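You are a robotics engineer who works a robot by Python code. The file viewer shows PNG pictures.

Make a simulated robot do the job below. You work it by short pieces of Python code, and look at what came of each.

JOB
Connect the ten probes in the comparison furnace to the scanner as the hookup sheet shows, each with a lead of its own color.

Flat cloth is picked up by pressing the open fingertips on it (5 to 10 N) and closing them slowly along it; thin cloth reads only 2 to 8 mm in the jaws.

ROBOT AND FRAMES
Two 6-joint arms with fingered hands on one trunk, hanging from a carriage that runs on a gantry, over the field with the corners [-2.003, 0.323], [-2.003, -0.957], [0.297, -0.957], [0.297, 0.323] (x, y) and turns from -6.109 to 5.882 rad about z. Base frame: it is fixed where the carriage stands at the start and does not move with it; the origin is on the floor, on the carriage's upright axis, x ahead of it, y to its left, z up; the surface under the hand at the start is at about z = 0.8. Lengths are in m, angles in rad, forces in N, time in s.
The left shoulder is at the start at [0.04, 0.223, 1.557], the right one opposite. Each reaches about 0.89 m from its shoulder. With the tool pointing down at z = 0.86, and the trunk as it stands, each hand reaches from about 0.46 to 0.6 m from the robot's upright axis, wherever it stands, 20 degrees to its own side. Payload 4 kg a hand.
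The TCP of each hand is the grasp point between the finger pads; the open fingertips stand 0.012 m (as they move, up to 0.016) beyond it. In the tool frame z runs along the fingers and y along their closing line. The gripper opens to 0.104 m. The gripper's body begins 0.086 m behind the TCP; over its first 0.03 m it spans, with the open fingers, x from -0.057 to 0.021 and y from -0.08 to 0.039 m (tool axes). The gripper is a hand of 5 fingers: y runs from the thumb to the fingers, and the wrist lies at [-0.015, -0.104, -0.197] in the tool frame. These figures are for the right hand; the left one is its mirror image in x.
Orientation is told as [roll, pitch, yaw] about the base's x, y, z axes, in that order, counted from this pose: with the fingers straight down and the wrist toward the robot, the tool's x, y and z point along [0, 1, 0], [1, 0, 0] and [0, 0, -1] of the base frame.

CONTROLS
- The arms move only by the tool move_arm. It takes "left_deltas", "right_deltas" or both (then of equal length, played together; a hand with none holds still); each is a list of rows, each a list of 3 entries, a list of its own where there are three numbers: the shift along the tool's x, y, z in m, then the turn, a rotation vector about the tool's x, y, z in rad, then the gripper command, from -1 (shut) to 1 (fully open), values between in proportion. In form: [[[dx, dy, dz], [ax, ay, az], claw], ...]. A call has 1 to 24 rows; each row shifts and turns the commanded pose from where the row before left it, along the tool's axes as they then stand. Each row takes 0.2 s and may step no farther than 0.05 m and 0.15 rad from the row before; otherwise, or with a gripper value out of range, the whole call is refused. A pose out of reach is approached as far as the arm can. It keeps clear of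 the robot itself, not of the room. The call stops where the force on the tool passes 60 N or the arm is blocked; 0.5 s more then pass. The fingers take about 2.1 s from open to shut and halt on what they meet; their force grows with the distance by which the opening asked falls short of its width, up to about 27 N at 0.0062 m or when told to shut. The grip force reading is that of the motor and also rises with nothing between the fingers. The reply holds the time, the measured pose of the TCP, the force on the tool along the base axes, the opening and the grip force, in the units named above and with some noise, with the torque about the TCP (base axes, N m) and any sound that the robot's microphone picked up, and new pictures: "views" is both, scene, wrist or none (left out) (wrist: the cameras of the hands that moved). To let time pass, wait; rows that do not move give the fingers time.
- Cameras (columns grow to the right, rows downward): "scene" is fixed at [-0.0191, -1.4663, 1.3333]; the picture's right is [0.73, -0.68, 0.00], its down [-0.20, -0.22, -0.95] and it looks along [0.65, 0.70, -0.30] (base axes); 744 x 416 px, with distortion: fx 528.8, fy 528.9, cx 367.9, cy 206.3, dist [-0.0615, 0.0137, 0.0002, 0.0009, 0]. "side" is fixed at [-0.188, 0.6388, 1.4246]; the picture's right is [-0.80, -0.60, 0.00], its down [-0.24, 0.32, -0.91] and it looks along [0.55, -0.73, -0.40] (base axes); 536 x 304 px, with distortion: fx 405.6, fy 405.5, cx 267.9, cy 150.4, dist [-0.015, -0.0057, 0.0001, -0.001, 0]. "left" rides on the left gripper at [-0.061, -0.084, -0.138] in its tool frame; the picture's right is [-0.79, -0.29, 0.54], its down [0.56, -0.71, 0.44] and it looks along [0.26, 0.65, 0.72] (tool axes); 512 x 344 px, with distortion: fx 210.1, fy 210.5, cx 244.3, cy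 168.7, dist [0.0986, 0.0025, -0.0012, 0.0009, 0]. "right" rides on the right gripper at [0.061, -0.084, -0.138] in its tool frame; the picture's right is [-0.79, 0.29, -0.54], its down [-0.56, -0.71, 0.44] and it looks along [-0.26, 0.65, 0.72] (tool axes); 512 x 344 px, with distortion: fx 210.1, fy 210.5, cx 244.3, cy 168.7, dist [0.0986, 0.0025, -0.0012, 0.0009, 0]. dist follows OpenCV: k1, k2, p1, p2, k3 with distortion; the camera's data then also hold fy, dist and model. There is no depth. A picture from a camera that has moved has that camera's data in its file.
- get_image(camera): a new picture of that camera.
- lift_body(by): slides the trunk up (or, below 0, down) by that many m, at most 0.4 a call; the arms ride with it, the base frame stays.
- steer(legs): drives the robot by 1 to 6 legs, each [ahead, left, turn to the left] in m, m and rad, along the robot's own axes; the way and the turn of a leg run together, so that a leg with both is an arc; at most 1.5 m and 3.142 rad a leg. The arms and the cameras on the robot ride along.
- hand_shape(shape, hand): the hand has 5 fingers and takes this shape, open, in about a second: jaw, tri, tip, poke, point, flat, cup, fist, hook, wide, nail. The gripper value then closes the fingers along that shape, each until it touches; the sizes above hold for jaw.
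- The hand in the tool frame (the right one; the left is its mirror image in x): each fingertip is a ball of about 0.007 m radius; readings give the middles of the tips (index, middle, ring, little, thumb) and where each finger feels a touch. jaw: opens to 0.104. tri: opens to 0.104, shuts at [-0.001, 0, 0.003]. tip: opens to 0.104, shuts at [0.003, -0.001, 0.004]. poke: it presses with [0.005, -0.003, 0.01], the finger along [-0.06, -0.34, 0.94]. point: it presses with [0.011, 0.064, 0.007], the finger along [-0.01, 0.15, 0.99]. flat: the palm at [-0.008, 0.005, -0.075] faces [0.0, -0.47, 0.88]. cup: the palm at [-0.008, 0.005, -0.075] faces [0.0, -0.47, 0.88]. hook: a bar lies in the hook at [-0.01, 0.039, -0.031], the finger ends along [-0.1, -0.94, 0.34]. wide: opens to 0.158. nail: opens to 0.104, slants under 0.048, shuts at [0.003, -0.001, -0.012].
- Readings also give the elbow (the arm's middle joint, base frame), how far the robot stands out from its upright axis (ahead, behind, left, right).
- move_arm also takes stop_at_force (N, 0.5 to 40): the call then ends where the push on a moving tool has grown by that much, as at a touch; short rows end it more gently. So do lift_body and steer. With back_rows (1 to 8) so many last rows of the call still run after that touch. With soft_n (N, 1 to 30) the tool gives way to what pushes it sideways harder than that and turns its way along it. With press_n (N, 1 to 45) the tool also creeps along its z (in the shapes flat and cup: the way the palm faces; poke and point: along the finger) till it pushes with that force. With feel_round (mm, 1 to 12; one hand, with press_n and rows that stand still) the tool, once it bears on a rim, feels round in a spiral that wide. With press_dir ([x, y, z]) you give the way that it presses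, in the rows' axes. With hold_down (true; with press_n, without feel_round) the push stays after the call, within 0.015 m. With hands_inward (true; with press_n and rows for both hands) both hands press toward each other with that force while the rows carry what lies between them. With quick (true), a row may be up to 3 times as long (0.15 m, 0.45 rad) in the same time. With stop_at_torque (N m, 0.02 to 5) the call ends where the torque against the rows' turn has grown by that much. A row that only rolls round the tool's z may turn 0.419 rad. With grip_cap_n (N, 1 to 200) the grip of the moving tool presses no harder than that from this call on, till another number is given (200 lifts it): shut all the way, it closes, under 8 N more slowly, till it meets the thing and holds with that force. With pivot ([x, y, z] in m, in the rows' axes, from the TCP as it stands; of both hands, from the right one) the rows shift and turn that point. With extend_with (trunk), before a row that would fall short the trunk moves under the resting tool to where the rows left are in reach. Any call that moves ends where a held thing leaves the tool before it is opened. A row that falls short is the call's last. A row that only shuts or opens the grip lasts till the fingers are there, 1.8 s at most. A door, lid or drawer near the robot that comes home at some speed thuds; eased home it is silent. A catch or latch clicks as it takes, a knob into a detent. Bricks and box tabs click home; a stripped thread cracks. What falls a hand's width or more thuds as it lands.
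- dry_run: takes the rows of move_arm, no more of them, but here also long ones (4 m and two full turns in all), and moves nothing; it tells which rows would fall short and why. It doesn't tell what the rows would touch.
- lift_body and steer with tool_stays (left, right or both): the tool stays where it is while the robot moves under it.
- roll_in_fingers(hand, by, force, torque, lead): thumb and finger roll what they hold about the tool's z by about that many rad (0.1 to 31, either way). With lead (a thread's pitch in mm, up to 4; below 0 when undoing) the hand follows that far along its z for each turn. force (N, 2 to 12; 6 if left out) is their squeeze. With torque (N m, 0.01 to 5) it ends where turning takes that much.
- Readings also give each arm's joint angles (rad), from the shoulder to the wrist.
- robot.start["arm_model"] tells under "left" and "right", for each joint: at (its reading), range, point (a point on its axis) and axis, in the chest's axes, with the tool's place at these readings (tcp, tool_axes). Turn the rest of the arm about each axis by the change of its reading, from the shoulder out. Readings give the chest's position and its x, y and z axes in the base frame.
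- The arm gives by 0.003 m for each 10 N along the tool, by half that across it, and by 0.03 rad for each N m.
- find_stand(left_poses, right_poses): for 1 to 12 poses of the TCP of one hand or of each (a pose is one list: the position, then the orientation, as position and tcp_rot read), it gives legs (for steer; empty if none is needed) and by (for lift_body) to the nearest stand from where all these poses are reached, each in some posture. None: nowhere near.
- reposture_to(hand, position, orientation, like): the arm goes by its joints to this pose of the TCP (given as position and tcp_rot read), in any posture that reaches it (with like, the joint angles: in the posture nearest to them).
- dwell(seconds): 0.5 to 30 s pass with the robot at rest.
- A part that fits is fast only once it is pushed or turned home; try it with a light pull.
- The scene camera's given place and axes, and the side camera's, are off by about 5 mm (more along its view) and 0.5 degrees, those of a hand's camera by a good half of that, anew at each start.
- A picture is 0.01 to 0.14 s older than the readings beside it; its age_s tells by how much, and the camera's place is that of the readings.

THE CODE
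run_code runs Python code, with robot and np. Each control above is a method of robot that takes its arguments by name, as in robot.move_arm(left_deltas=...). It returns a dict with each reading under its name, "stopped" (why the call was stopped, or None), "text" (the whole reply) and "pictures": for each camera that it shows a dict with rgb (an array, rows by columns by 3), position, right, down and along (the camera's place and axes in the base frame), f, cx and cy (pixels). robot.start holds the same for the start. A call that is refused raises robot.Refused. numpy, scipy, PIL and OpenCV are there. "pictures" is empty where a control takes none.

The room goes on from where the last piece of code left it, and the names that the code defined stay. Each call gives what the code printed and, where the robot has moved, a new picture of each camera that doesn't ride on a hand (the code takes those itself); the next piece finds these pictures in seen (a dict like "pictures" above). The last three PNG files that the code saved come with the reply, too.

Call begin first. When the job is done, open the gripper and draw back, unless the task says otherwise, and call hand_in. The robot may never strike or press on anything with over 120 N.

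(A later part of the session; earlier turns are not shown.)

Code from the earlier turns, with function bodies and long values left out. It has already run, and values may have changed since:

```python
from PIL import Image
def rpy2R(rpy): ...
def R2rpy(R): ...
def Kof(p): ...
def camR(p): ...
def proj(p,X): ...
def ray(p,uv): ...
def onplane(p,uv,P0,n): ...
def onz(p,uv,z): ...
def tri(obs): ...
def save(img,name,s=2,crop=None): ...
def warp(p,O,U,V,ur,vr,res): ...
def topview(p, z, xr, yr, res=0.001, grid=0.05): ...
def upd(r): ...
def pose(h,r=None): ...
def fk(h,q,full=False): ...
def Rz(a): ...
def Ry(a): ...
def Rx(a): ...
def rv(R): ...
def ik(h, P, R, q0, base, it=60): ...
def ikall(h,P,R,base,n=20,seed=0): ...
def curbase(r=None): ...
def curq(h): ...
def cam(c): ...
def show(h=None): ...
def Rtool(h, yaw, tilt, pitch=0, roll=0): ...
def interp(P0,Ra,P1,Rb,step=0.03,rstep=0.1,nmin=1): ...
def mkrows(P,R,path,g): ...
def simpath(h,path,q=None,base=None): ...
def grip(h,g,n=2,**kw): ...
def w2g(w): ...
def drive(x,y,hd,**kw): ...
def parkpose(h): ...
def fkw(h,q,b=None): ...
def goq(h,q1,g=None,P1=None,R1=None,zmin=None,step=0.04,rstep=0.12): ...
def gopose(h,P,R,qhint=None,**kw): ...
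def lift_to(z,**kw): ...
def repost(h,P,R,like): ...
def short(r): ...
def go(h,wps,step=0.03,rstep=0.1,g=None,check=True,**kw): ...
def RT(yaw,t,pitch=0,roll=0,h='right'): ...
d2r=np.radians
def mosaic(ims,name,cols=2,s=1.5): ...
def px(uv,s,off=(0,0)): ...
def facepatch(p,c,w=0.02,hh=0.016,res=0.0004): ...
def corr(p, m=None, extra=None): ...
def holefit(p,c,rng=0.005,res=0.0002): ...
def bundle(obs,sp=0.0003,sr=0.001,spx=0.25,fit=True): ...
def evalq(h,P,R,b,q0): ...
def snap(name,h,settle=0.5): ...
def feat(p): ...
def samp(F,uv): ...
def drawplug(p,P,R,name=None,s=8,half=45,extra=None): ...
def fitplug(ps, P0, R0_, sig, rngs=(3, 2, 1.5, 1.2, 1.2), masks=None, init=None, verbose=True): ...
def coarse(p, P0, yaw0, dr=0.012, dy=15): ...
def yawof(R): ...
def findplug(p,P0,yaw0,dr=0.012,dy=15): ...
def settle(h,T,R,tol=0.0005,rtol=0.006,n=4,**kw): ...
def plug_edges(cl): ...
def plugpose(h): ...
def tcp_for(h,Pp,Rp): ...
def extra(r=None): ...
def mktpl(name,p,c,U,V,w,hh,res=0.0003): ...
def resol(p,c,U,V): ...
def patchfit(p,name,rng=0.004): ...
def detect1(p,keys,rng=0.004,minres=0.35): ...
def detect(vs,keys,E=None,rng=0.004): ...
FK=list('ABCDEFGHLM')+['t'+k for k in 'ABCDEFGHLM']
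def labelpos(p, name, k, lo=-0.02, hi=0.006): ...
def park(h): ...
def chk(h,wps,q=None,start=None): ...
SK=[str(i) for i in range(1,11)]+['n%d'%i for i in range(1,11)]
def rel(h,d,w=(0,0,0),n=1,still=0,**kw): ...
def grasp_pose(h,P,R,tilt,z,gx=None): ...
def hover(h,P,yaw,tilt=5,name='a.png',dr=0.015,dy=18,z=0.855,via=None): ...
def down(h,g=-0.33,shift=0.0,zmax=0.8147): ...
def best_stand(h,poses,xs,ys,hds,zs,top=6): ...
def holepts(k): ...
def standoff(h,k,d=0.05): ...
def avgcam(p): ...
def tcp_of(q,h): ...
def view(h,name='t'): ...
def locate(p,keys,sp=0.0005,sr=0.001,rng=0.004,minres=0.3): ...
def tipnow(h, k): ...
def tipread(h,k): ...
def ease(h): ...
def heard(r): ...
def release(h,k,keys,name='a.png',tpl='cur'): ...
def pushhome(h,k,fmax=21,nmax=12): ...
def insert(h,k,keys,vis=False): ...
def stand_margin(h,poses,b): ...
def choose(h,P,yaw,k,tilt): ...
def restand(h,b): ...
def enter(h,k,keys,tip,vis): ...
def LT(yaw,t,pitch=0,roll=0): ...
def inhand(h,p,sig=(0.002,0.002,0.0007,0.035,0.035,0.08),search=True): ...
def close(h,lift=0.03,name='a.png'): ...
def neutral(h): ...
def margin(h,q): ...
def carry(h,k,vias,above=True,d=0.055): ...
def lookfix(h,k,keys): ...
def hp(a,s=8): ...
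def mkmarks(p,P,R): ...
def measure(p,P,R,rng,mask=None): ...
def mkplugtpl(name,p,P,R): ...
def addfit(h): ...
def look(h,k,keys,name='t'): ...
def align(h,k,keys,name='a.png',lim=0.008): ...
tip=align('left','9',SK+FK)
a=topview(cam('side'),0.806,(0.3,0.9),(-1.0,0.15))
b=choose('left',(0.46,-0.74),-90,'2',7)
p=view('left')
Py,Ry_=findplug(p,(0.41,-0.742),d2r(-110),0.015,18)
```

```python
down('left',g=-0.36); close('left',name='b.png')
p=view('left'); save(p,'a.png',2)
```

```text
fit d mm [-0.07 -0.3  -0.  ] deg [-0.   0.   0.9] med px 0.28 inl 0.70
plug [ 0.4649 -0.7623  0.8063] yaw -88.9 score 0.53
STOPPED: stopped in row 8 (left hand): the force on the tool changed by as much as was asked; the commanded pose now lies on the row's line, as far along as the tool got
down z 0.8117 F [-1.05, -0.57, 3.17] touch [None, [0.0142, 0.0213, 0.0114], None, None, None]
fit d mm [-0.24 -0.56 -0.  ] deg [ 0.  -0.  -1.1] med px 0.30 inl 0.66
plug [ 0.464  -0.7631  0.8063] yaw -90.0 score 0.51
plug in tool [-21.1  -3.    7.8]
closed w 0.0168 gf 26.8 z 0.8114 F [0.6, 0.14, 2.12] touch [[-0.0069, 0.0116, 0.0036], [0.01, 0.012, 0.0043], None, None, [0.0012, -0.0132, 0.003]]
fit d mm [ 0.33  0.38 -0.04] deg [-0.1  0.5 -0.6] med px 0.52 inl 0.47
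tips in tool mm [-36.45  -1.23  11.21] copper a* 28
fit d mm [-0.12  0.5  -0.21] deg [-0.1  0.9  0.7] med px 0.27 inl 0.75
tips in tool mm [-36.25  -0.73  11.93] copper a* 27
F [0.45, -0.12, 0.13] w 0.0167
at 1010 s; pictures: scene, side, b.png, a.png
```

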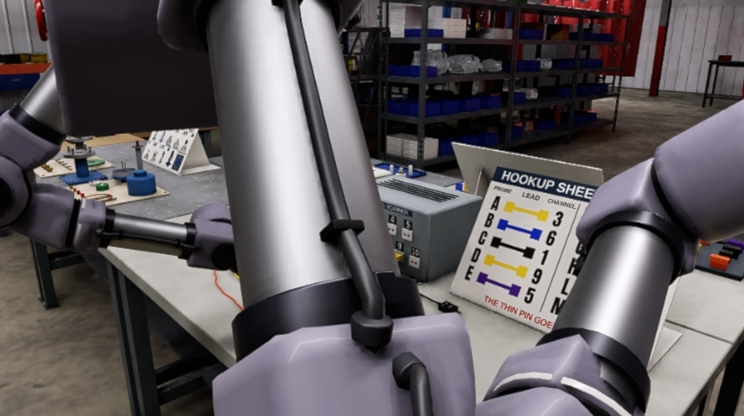

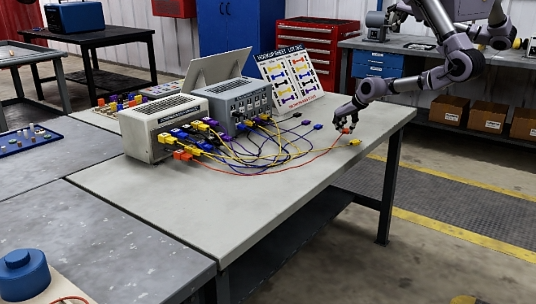

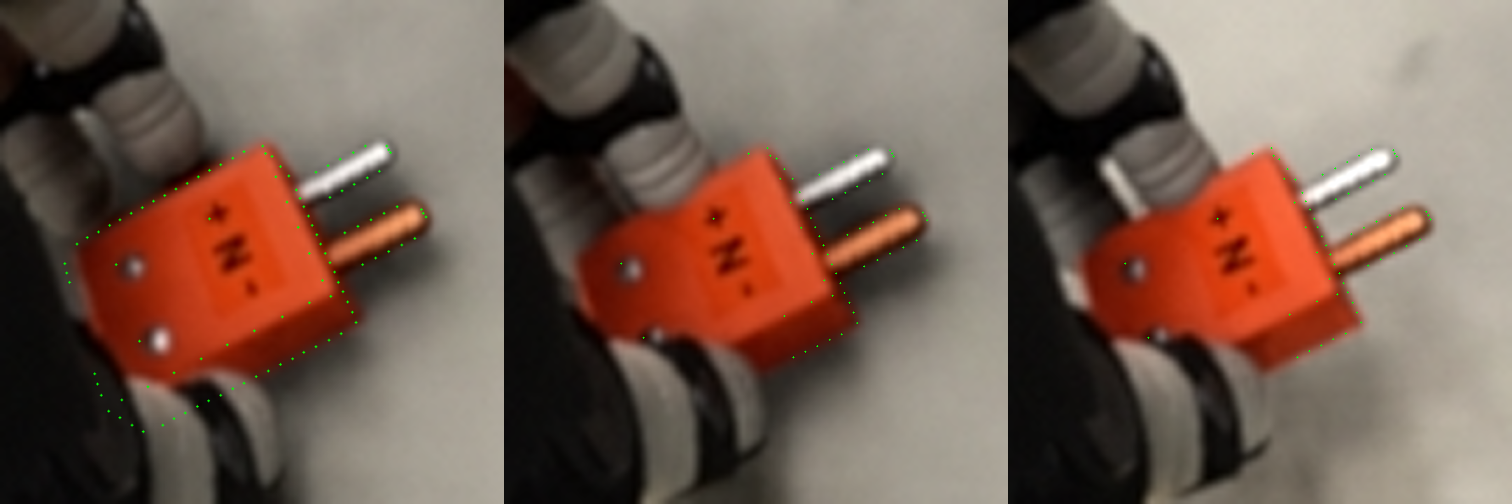

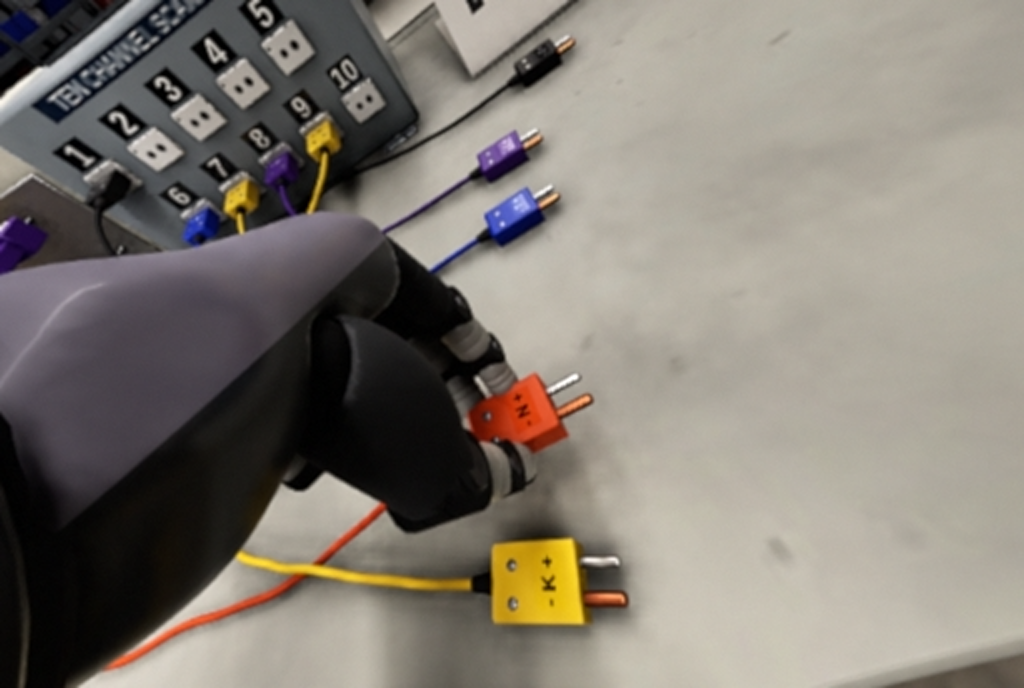

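```python
r=go('left',[((0.53,-0.72,0.855),LT(-80,7)),((0.60,-0.68,0.89),LT(-55,7))],step=0.012,rstep=0.06); print(r['stopped']); show('left')
p=view('left'); save(p,'a.png',2)
s=cam('side'); save(s,'b.png',5,(160,90,390,200))
```

```text
None
left P [0.6023, -0.6797, 0.8918] rpy [-0.118, 0.002, 0.612] F [-0.4, 0.5, 0.3] w 0.0161 gf 26.8 q [-0.496, 0.162, 0.0, 2.033, -0.372, -1.101, 1.136]
base [ 0.2011 -0.9531 -0.275   1.4093] t 1013.7
at 1014 s; pictures: scene, side, a.png, b.png
```

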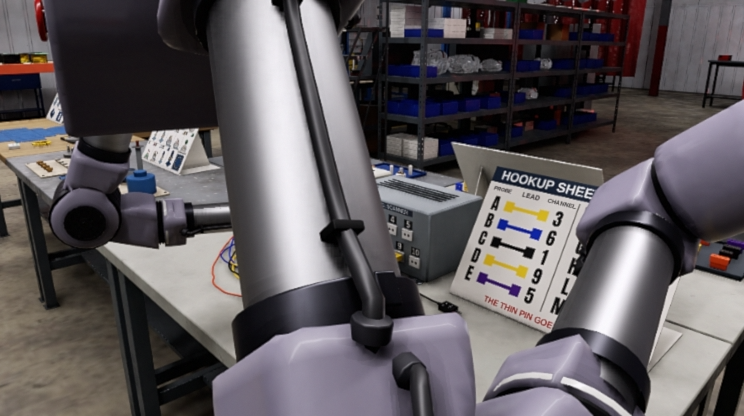

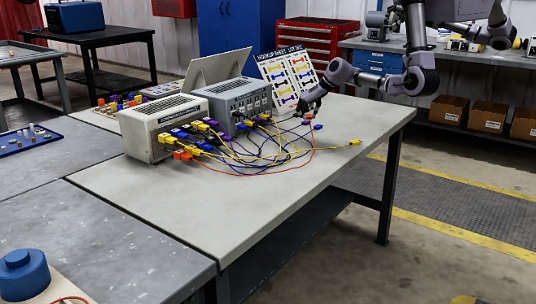

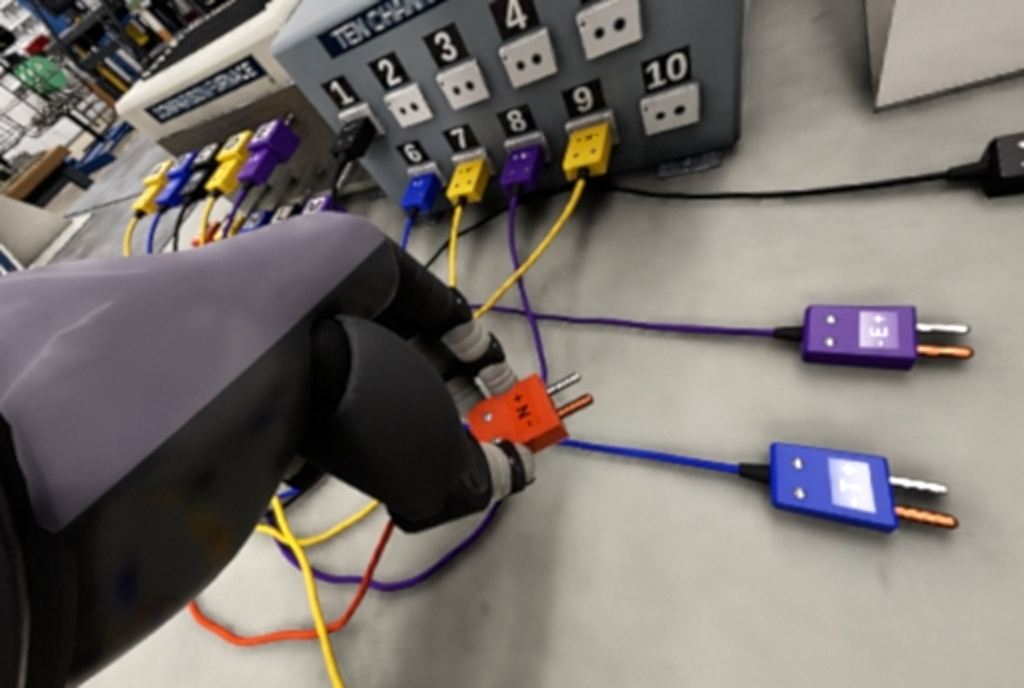

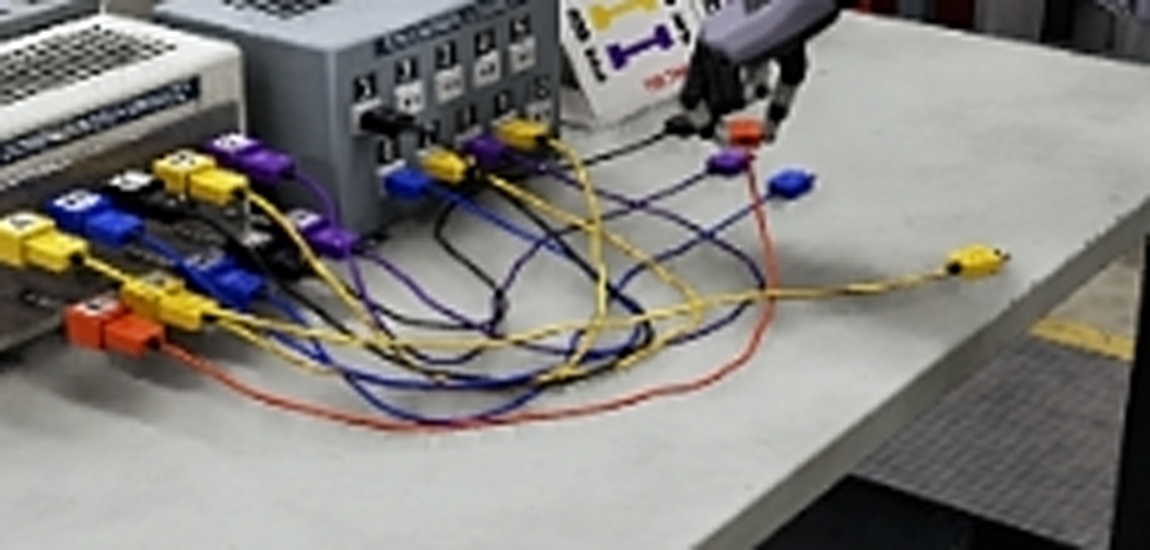

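```python
vias=[((0.65,-0.62,0.92),LT(-30,7)),((0.70,-0.57,0.93),LT(-6,7))]
carry('left','2',vias,above=True,d=0.055)
tip=align('left','2',SK+FK)
s=cam('side'); save(s,'b.png',5,(160,90,390,200))
```

```text
locate ['2', '3', 'n1', 'n2', 'n3', 'n6', 'n7', 'n8', 'tD', 'tE', 'tM'] shift [-0.2  1.2 -0.2] res 0.13
fit d mm [ 0.33  0.14 -0.2 ] deg [-0.1  0.7  2.2] med px 0.25 inl 0.90
tips in tool mm [-36.7   -0.18  11.85] copper a* 23
tip-hole mm [-54.82   1.07  -2.37] deg [-0.1 -0.2  0.8] F [-0.04, 0.2, -0.35] dev 0.3
locate ['3', 'tD', 'tM'] shift [-0.3  0.2  0.2] res 0.14
fit d mm [ 0.3   0.21 -0.21] deg [-0.2  1.   1.8] med px 0.26 inl 0.85
tips in tool mm [-36.66  -0.36  12.02] copper a* 22
tip-hole mm [-29.75   0.17   0.35] deg [-0.2 -0.2  0.4] F [-0.14, 0.31, -0.02] dev 0.1
at 1020 s; pictures: scene, side, a.png, b.png
```

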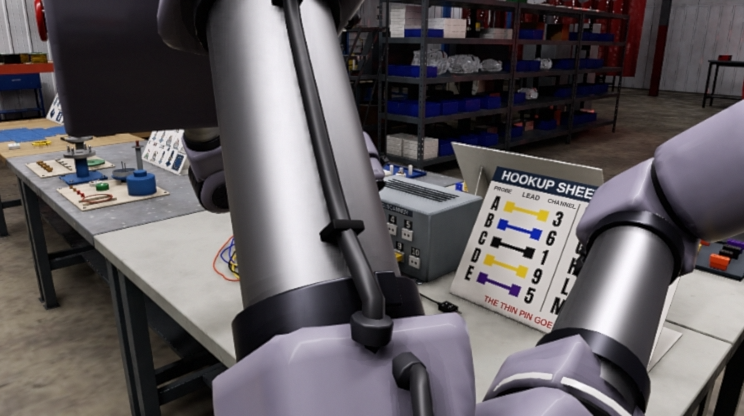

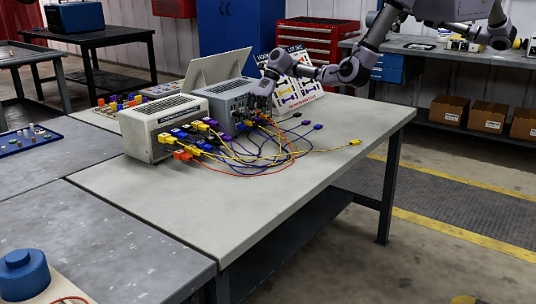

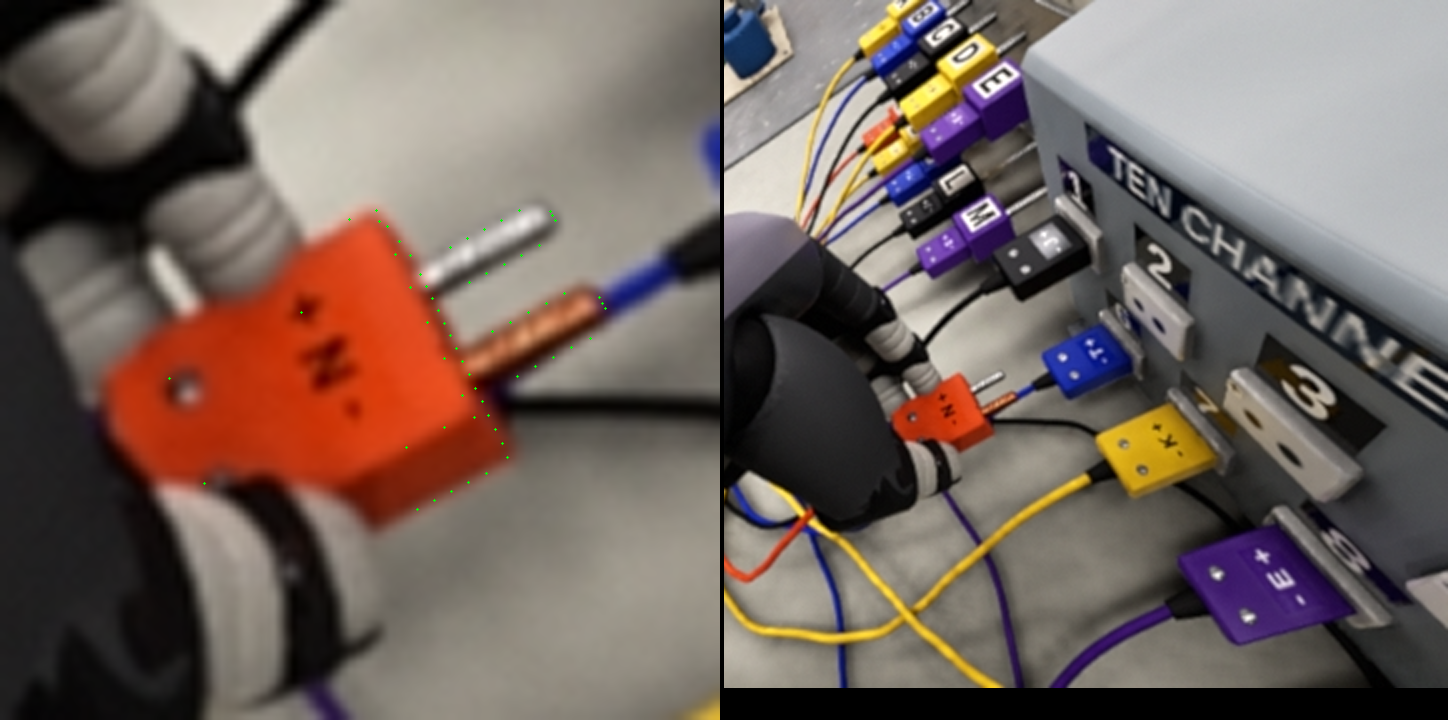

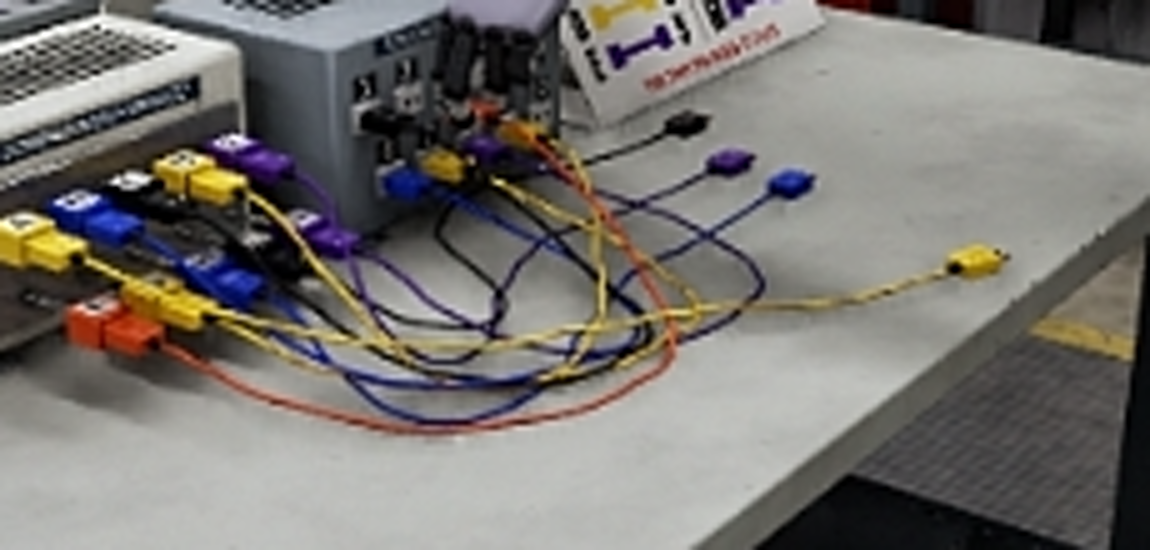

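```python
enter('left','2',SK+FK,tip,False); pushhome('left','2'); release('left','2',FK+SK)
```

```text
tip(read) mm [-5.9 -1.2 -0.1] F [-0.45, 0.56, -0.35] T [-0.01, -0.01, -0.01] w 0.0161
  tip(read) mm [-4.2 -0.1 -0.7] F [0.06, 0.12, -0.48] T [0.0, 0.01, 0.01] w 0.0161
  tip(read) mm [ 4.6  0.5 -0.9] F [-3.51, 0.7, 0.28] T [0.02, -0.01, 0.0] w 0.0157
  push [ 8.3 -0.1 -0.7] F [-2.9  0.6  0.4] 
  push [ 9.1 -0.3 -0.3] F [-5.8  0.6  0.5] 
  push [10.3  0.8 -1.5] F [-10.1   0.2   2.4] 
  push [12.4  0.4 -1.3] F [-11.7  -0.5   2.2] 
  push [12.   0.9 -0.3] F [-14.   -0.8   2.8] 
  push [16.7  1.2  0.3] F [-11.4  -0.4   0.1] snap
  push [16.8  1.3  0.2] F [-14.6  -0.2   0.1] 
  eased F [-4.3, 0.97, -3.56]
locate ['tD', 'tE', 'tM', '3', 'n1', 'n2', 'n3', 'n7', 'n8'] shift [-0.  -0.6  0.2] res 0.11
AFTER RELEASE 2 gap -0.4 side -0.0 sc 0.95
at 1043 s; pictures: scene, side, a.png
```

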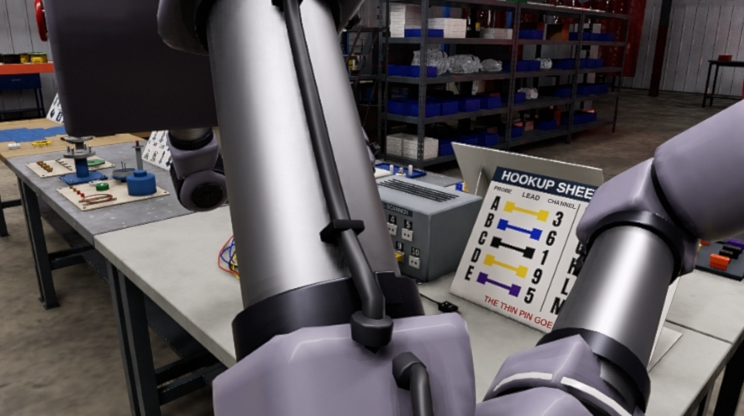

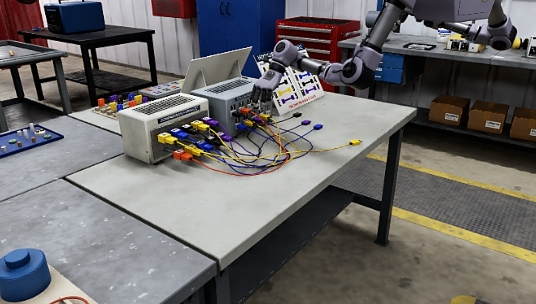

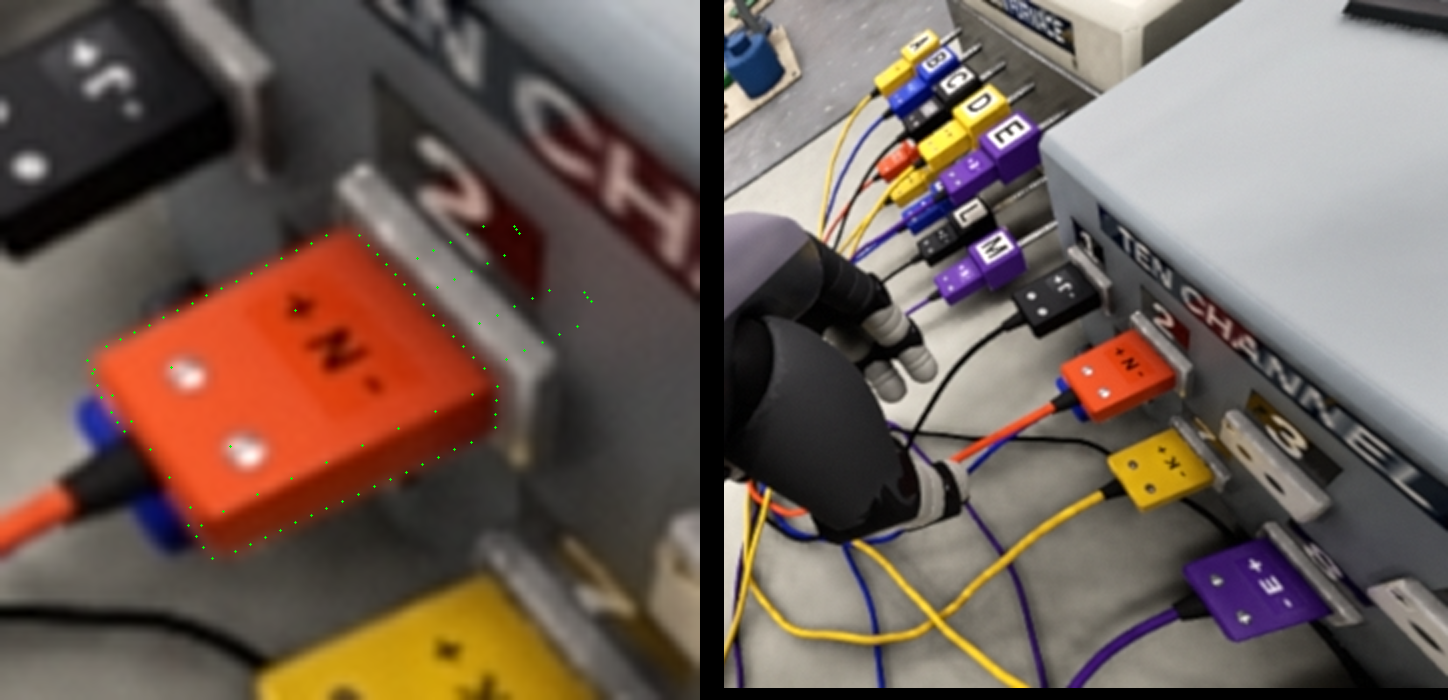

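```python
go('left',[((0.71,-0.57,0.96),LT(-3,7)),((0.61,-0.68,0.92),LT(-50,7))])
a=topview(cam('side'),0.806,(0.3,0.9),(-1.0,0.15)); Image.fromarray(a).save('a.png')
b=choose('left',(0.42,-0.72),-107,'3',7); print(b)
b2=choose('left',(0.42,-0.72),-107,None,7); print(b2)
```

```text
now 0.08 best (np.float64(0.20545980484194593), (0.16, -0.953, -0.25, 1.4))
(0.16, -0.953, -0.25, 1.4)
now 0.08 best (np.float64(0.385150795054108), (0.08, -0.953, -0.1, 1.44))
(0.08, -0.953, -0.1, 1.44)
at 1046 s; pictures: scene, side, a.png
```

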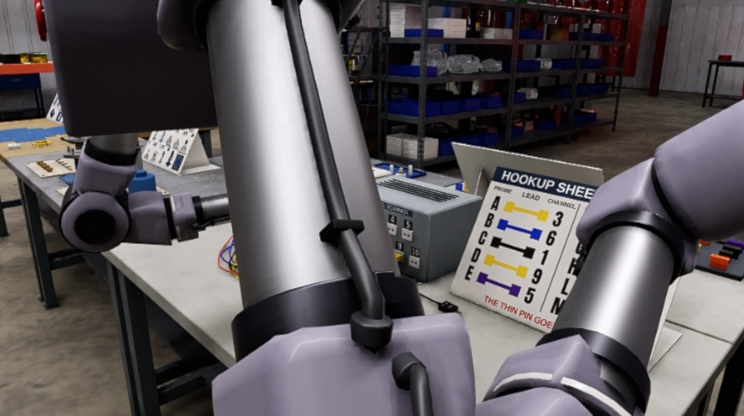

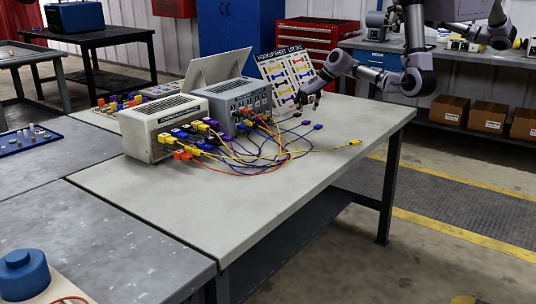

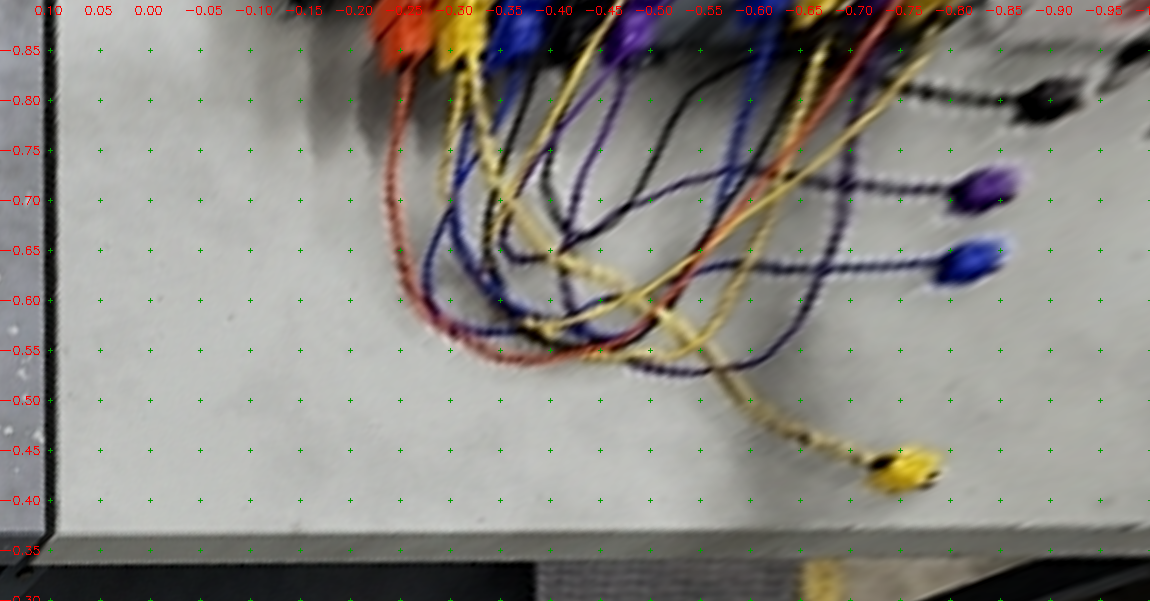

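```python
restand('left',(0.16,-0.953,-0.26,1.41))
chk('left',[((0.52,-0.70,0.90),LT(-80,7)),((0.424,-0.705,0.885),LT(-107,7)),((0.42,-0.72,0.812),LT(-107,7)),((0.58,-0.68,0.93),LT(-55,7)),((0.69,-0.62,0.94),LT(-8,7)),((0.815,-0.594,0.911),LT(0,7))])
hover('left',(0.414,-0.738),-107,7,via=[((0.52,-0.70,0.90),LT(-80,7))]); show('left')
```

```text
stand [ 0.1647 -0.9541 -0.265   1.4092] [ 0.6103 -0.6814  0.9223]
[ 0.52 -0.7   0.9 ] [-0.69  0.25  2.18 -0.13 -0.89  0.75] err 0.0000 marg 0.34 j6 0.89
[ 0.424 -0.705  0.885] [-0.98  0.39  2.24  0.16 -0.57  0.31] err 0.0000 marg 0.17 j6 0.57
[ 0.42  -0.72   0.812] [-0.85  0.21  2.01  0.27 -0.51  0.02] err 0.0000 marg 0.21 j6 0.51
[ 0.58 -0.68  0.93] [-0.45  0.2   2.13 -0.31 -1.23  1.08] err 0.0000 marg 0.31 j6 0.53
[ 0.69 -0.62  0.94] [ 0.06  0.23  1.68 -0.43 -1.69  1.67] err 0.0000 marg 0.32 j6 1.27
[ 0.815 -0.594  0.911] [ 0.5   0.25  0.94 -0.44 -1.46  1.81] err 0.0000 marg 0.34 j6 1.46
fit d mm [-0.28 -1.07 -0.  ] deg [-0.  -0.   0.3] med px 0.09 inl 0.80
plug [ 0.4113 -0.7411  0.8063] yaw -109.7 score 0.72
left P [0.4254, -0.7035, 0.8558] rpy [-0.125, 0.004, -0.297] F [0.0, -0.1, -0.4] w 0.0491 gf 0.1 q [-0.906, 0.339, 0.0, 2.14, 0.227, -0.56, 0.195]
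base [ 0.1646 -0.9541 -0.265   1.4092] t 1051.1
at 1051 s; pictures: scene, side, a.png
```

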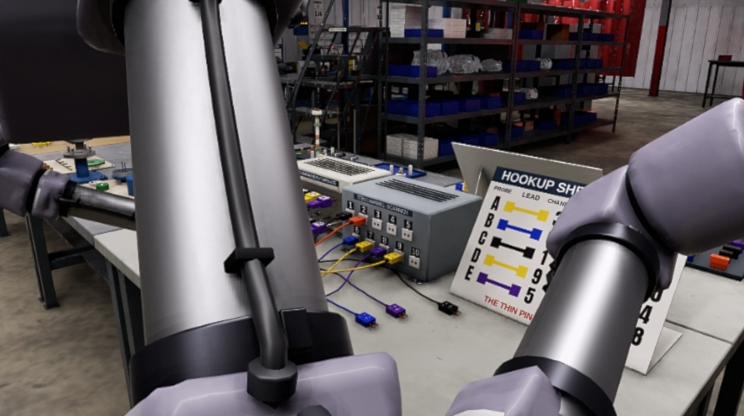

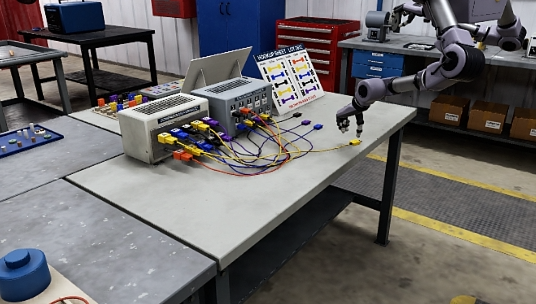

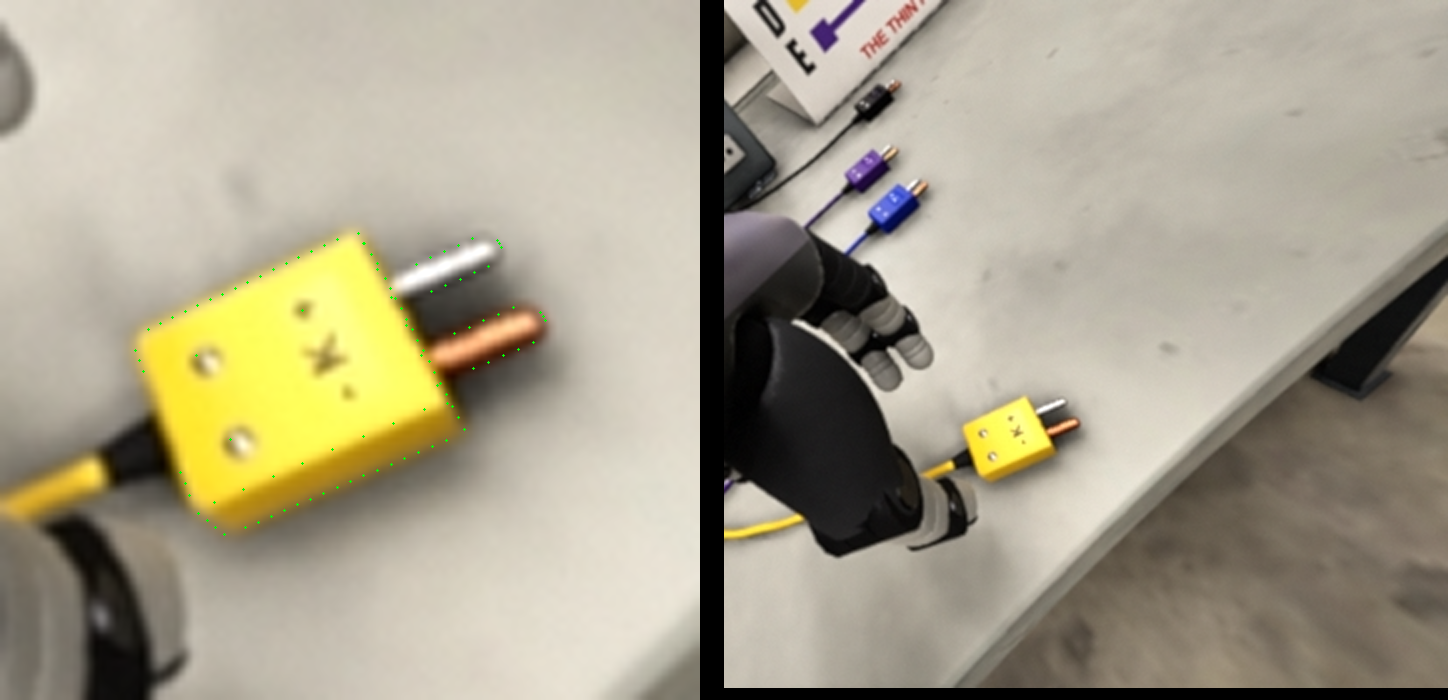

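```python
down('left'); close('left',name='b.png')
vias=[((0.48,-0.70,0.88),LT(-90,7)),((0.58,-0.68,0.92),LT(-55,7)),((0.69,-0.63,0.94),LT(-8,7))]
carry('left','3',vias,above=True,d=0.055)
tip=align('left','3',SK+FK)
s=cam('side'); save(s,'c.png',5,(160,90,390,200))
```

```text
fit d mm [-0.33  0.25 -0.  ] deg [-0.   0.   0.2] med px 0.26 inl 0.71
plug [ 0.4117 -0.7399  0.8063] yaw -109.5 score 0.54
STOPPED: stopped in row 8 (left hand): the force on the tool changed by as much as was asked; the commanded pose now lies on the row's line, as far along as the tool got
down z 0.8131 F [-0.54, -0.15, 2.95] touch [None, [0.014, 0.0221, 0.0114], None, None, None]
fit d mm [-0.87 -0.67 -0.  ] deg [ 0.   0.  -0.7] med px 0.24 inl 0.76
plug [ 0.4121 -0.7398  0.8063] yaw -110.2 score 0.61
plug in tool [-19.4  -0.    9.1]
closed w 0.0191 gf 27.1 z 0.8128 F [0.59, 0.54, 1.75] touch [[-0.0067, 0.012, 0.0031], [0.0104, 0.0123, 0.0046], None, None, [-0.0002, -0.0124, 0.0035]]
fit d mm [ 0.62  1.26 -0.02] deg [-0.1  0.6  1.2] med px 0.35 inl 0.57
tips in tool mm [-35.29   1.48  11.52] copper a* 26
fit d mm [-0.03  1.41 -0.03] deg [-0.4  0.4  0.2] med px 0.19 inl 0.85
tips in tool mm [-35.2    1.73  11.78] copper a* 28
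F [0.04, 0.06, 0.02] w 0.0189
locate ['3', '4', 'n2', 'n3', 'n4', 'n8', 'n9'] shift [ 0.1 -0.2  0.3] res 0.14
fit d mm [-0.09  1.01 -0.01] deg [-0.1  0.4  0.5] med px 0.19 inl 0.87
tips in tool mm [-35.16   1.5   11.72] copper a* 23
tip-hole mm [-54.9    0.91   0.19] deg [ 0.1 -0.2 -0.1] F [0.08, -0.5, -0.07] dev 0.1
locate: NO landmarks
fit d mm [-0.05  0.9  -0.04] deg [-0.2  0.4  0.5] med px 0.18 inl 0.79
tips in tool mm [-35.18   1.43  11.78] copper a* 22
tip-hole mm [-29.54   0.69  -0.17] deg [ 0.1 -0.2  0. ] F [-0.26, 0.14, -0.3] dev 0.1
at 1069 s; pictures: scene, side, b.png, a.png, c.png
```

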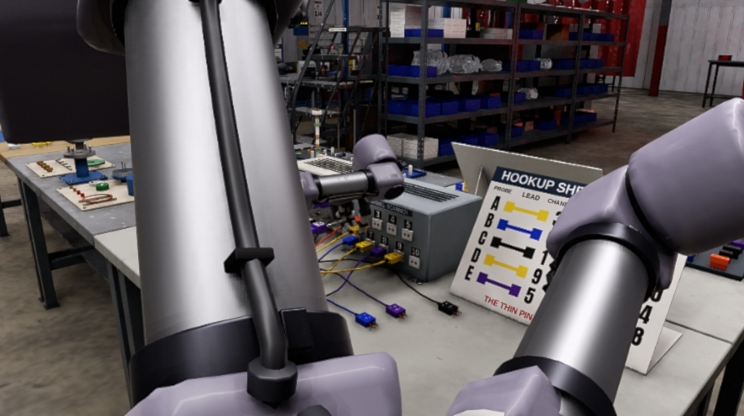

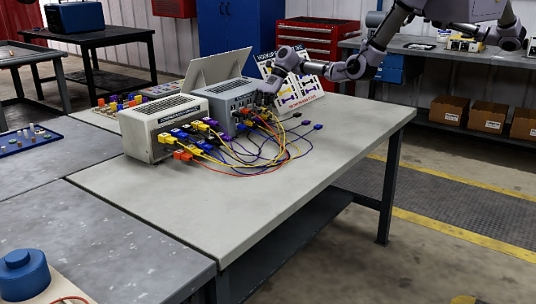

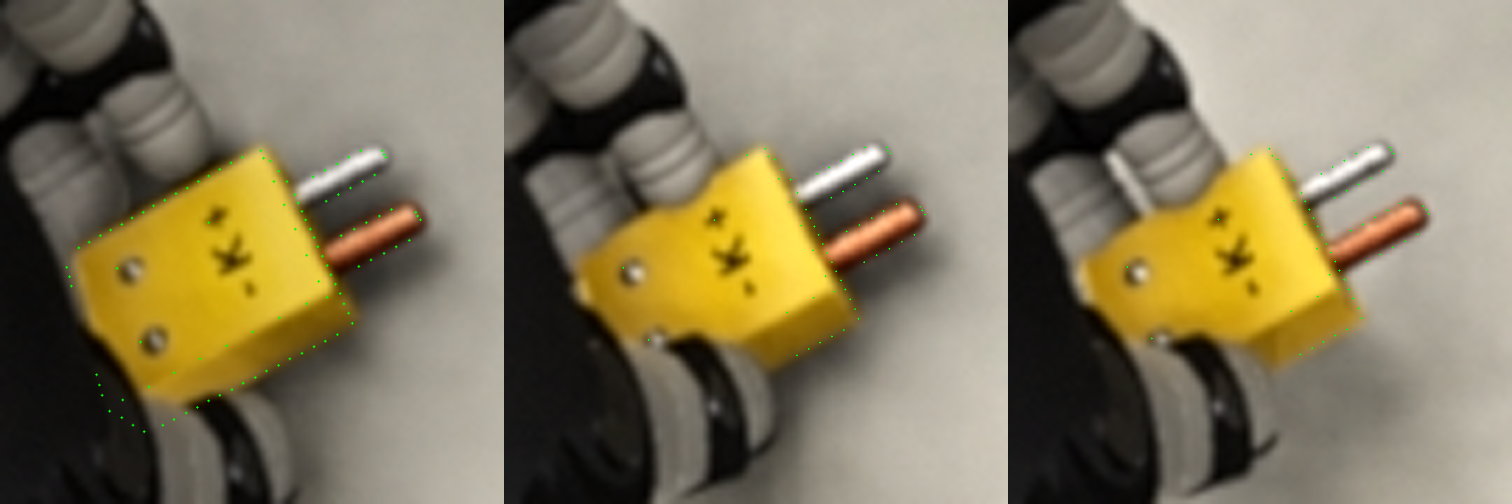

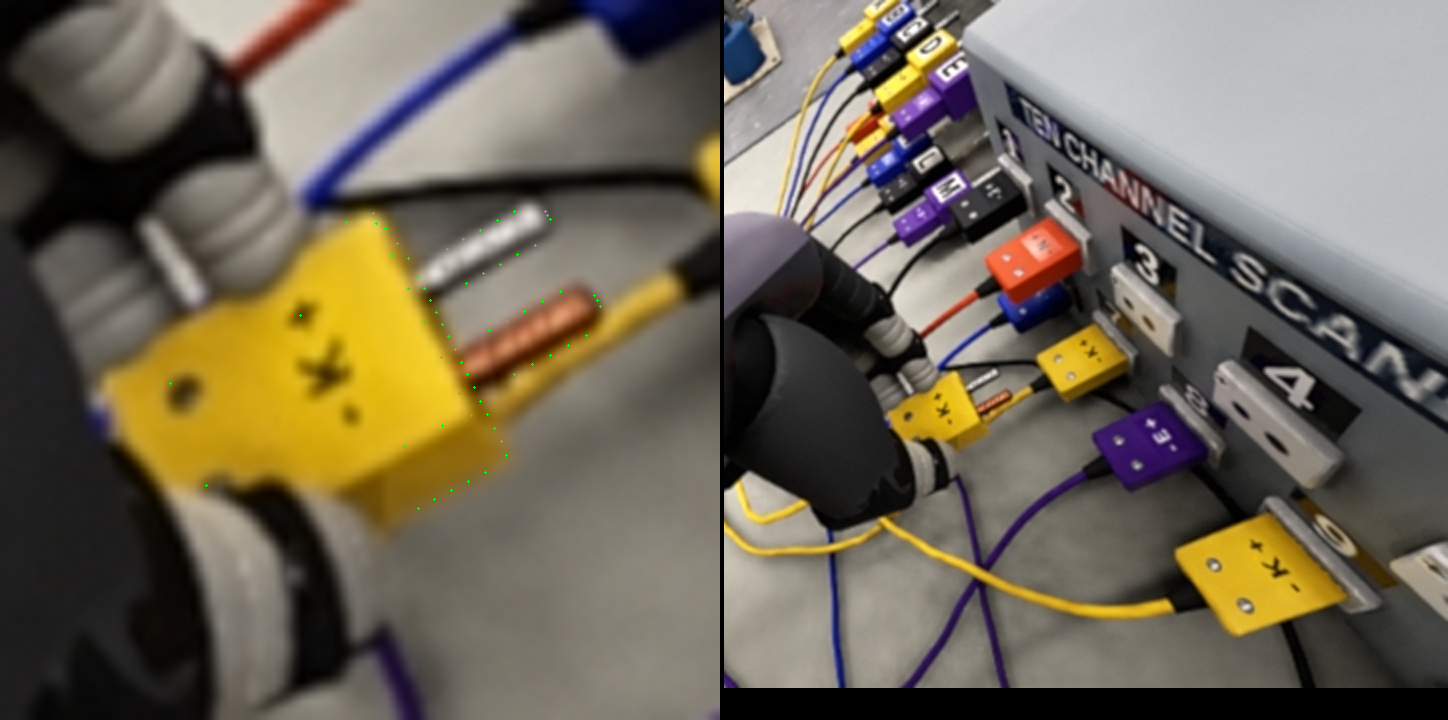

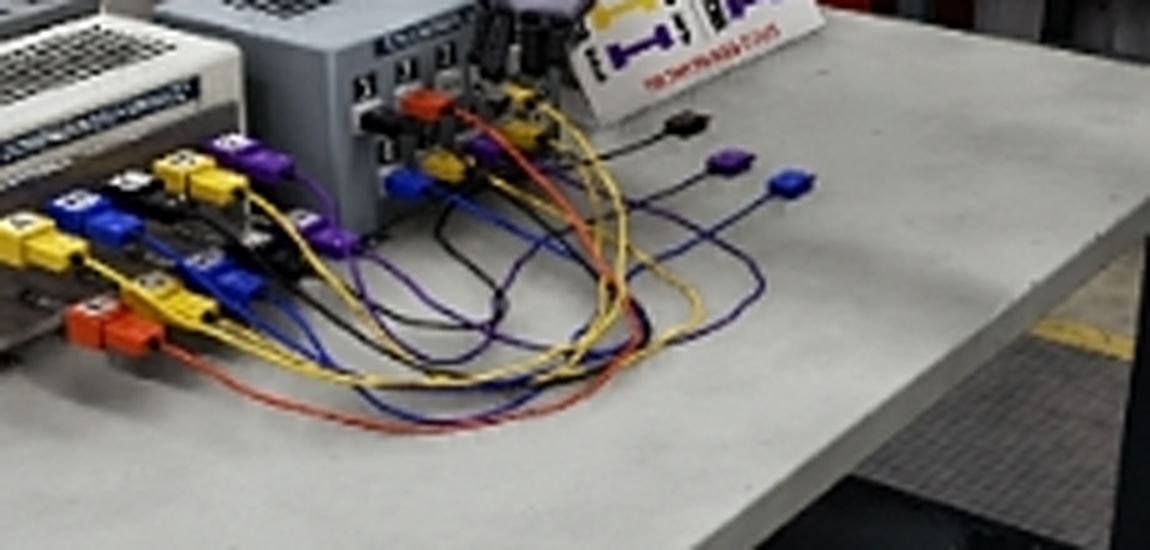

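```python
enter('left','3',SK+FK,tip,False); pushhome('left','3'); release('left','3',FK+SK)
```

```text
tip(read) mm [-3.   0.8  0.1] F [0.15, -0.34, -0.36] T [0.01, 0.0, -0.01] w 0.0186
  tip(read) mm [ 4.2 -0.2 -0.5] F [-2.85, 0.56, -0.98] T [0.02, 0.04, 0.03] w 0.0187
  push [ 7.6 -0.1 -0.3] F [-3.1  0.6 -0.6] 
  push [9.  0.4 0. ] F [-4.4  0.3 -0.1] 
  push [11.1  1.4 -0.9] F [-8.7 -0.2  0.4] 
  push [11.9  0.5 -0.5] F [-11.   -0.7   1.5] 
  push [13.7  0.8 -0.4] F [-10.    1.    0.3] snap
  push [15.8  1.2 -0.1] F [-10.1   0.2   0.3] 
  eased F [-3.77, 1.15, -2.08]
locate ['tE', '4', 'n2', 'n3', 'n4', 'n8', 'n9'] shift [-0.1  0.6 -0.1] res 0.08
AFTER RELEASE 3 gap -0.4 side -0.0 sc 0.93
at 1091 s; pictures: scene, side, a.png
```

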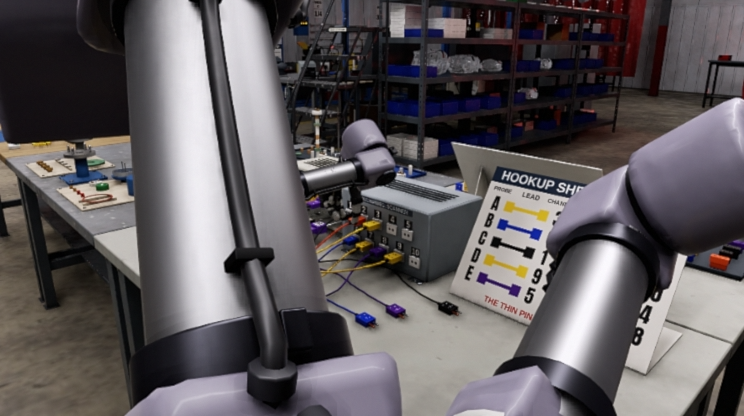

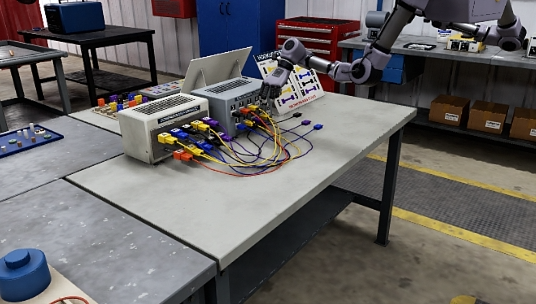

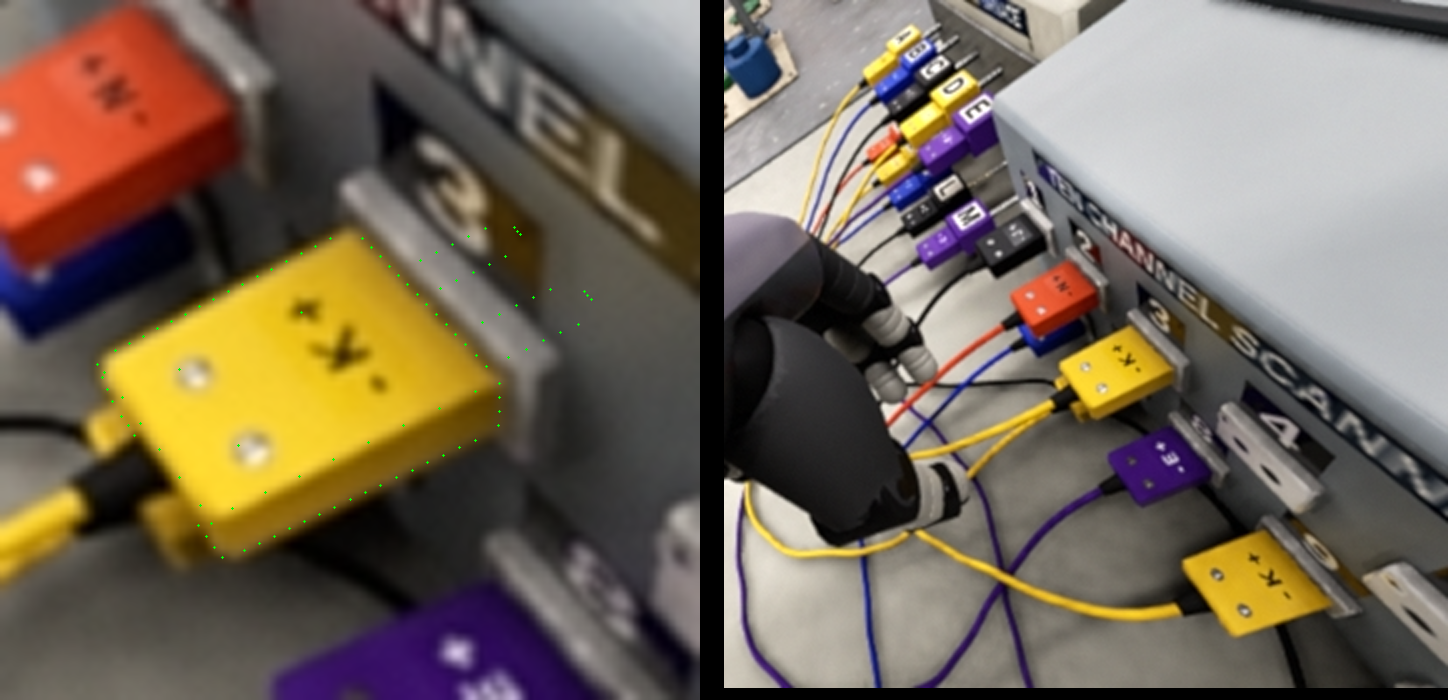

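```python
go('left',[((0.71,-0.62,0.96),LT(-3,7)),((0.68,-0.78,0.92),LT(-55,7))])
p=view('left'); save(p,'a.png',2)
Pb,Rb=findplug(p,(0.78,-0.883),d2r(-90),0.015,12); Image.fromarray(drawplug(p,Pb,Rb)).save('b.png')
b=choose('left',(0.78,-0.863),-90,'4',7); print(b)
show('left')
```

```text
fit d mm [-0.05  0.3  -0.  ] deg [-0.   0.  -0.4] med px 0.32 inl 0.64
plug [ 0.7832 -0.8829  0.8063] yaw -93.4 score 0.44
now 0.19 best (np.float64(0.28689229651970116), (0.12, -0.953, -0.7, 1.44))
(0.12, -0.953, -0.7, 1.44)
left P [0.6798, -0.7776, 0.9195] rpy [-0.114, 0.0, 0.611] F [-1.0, -0.9, -0.3] w 0.0362 gf 0.1 q [-0.038, -0.108, 0.0, 1.778, -0.538, -1.236, 0.925]
base [ 0.1646 -0.9541 -0.265   1.4084] t 1093.9
at 1094 s; pictures: scene, side, a.png, b.png
```

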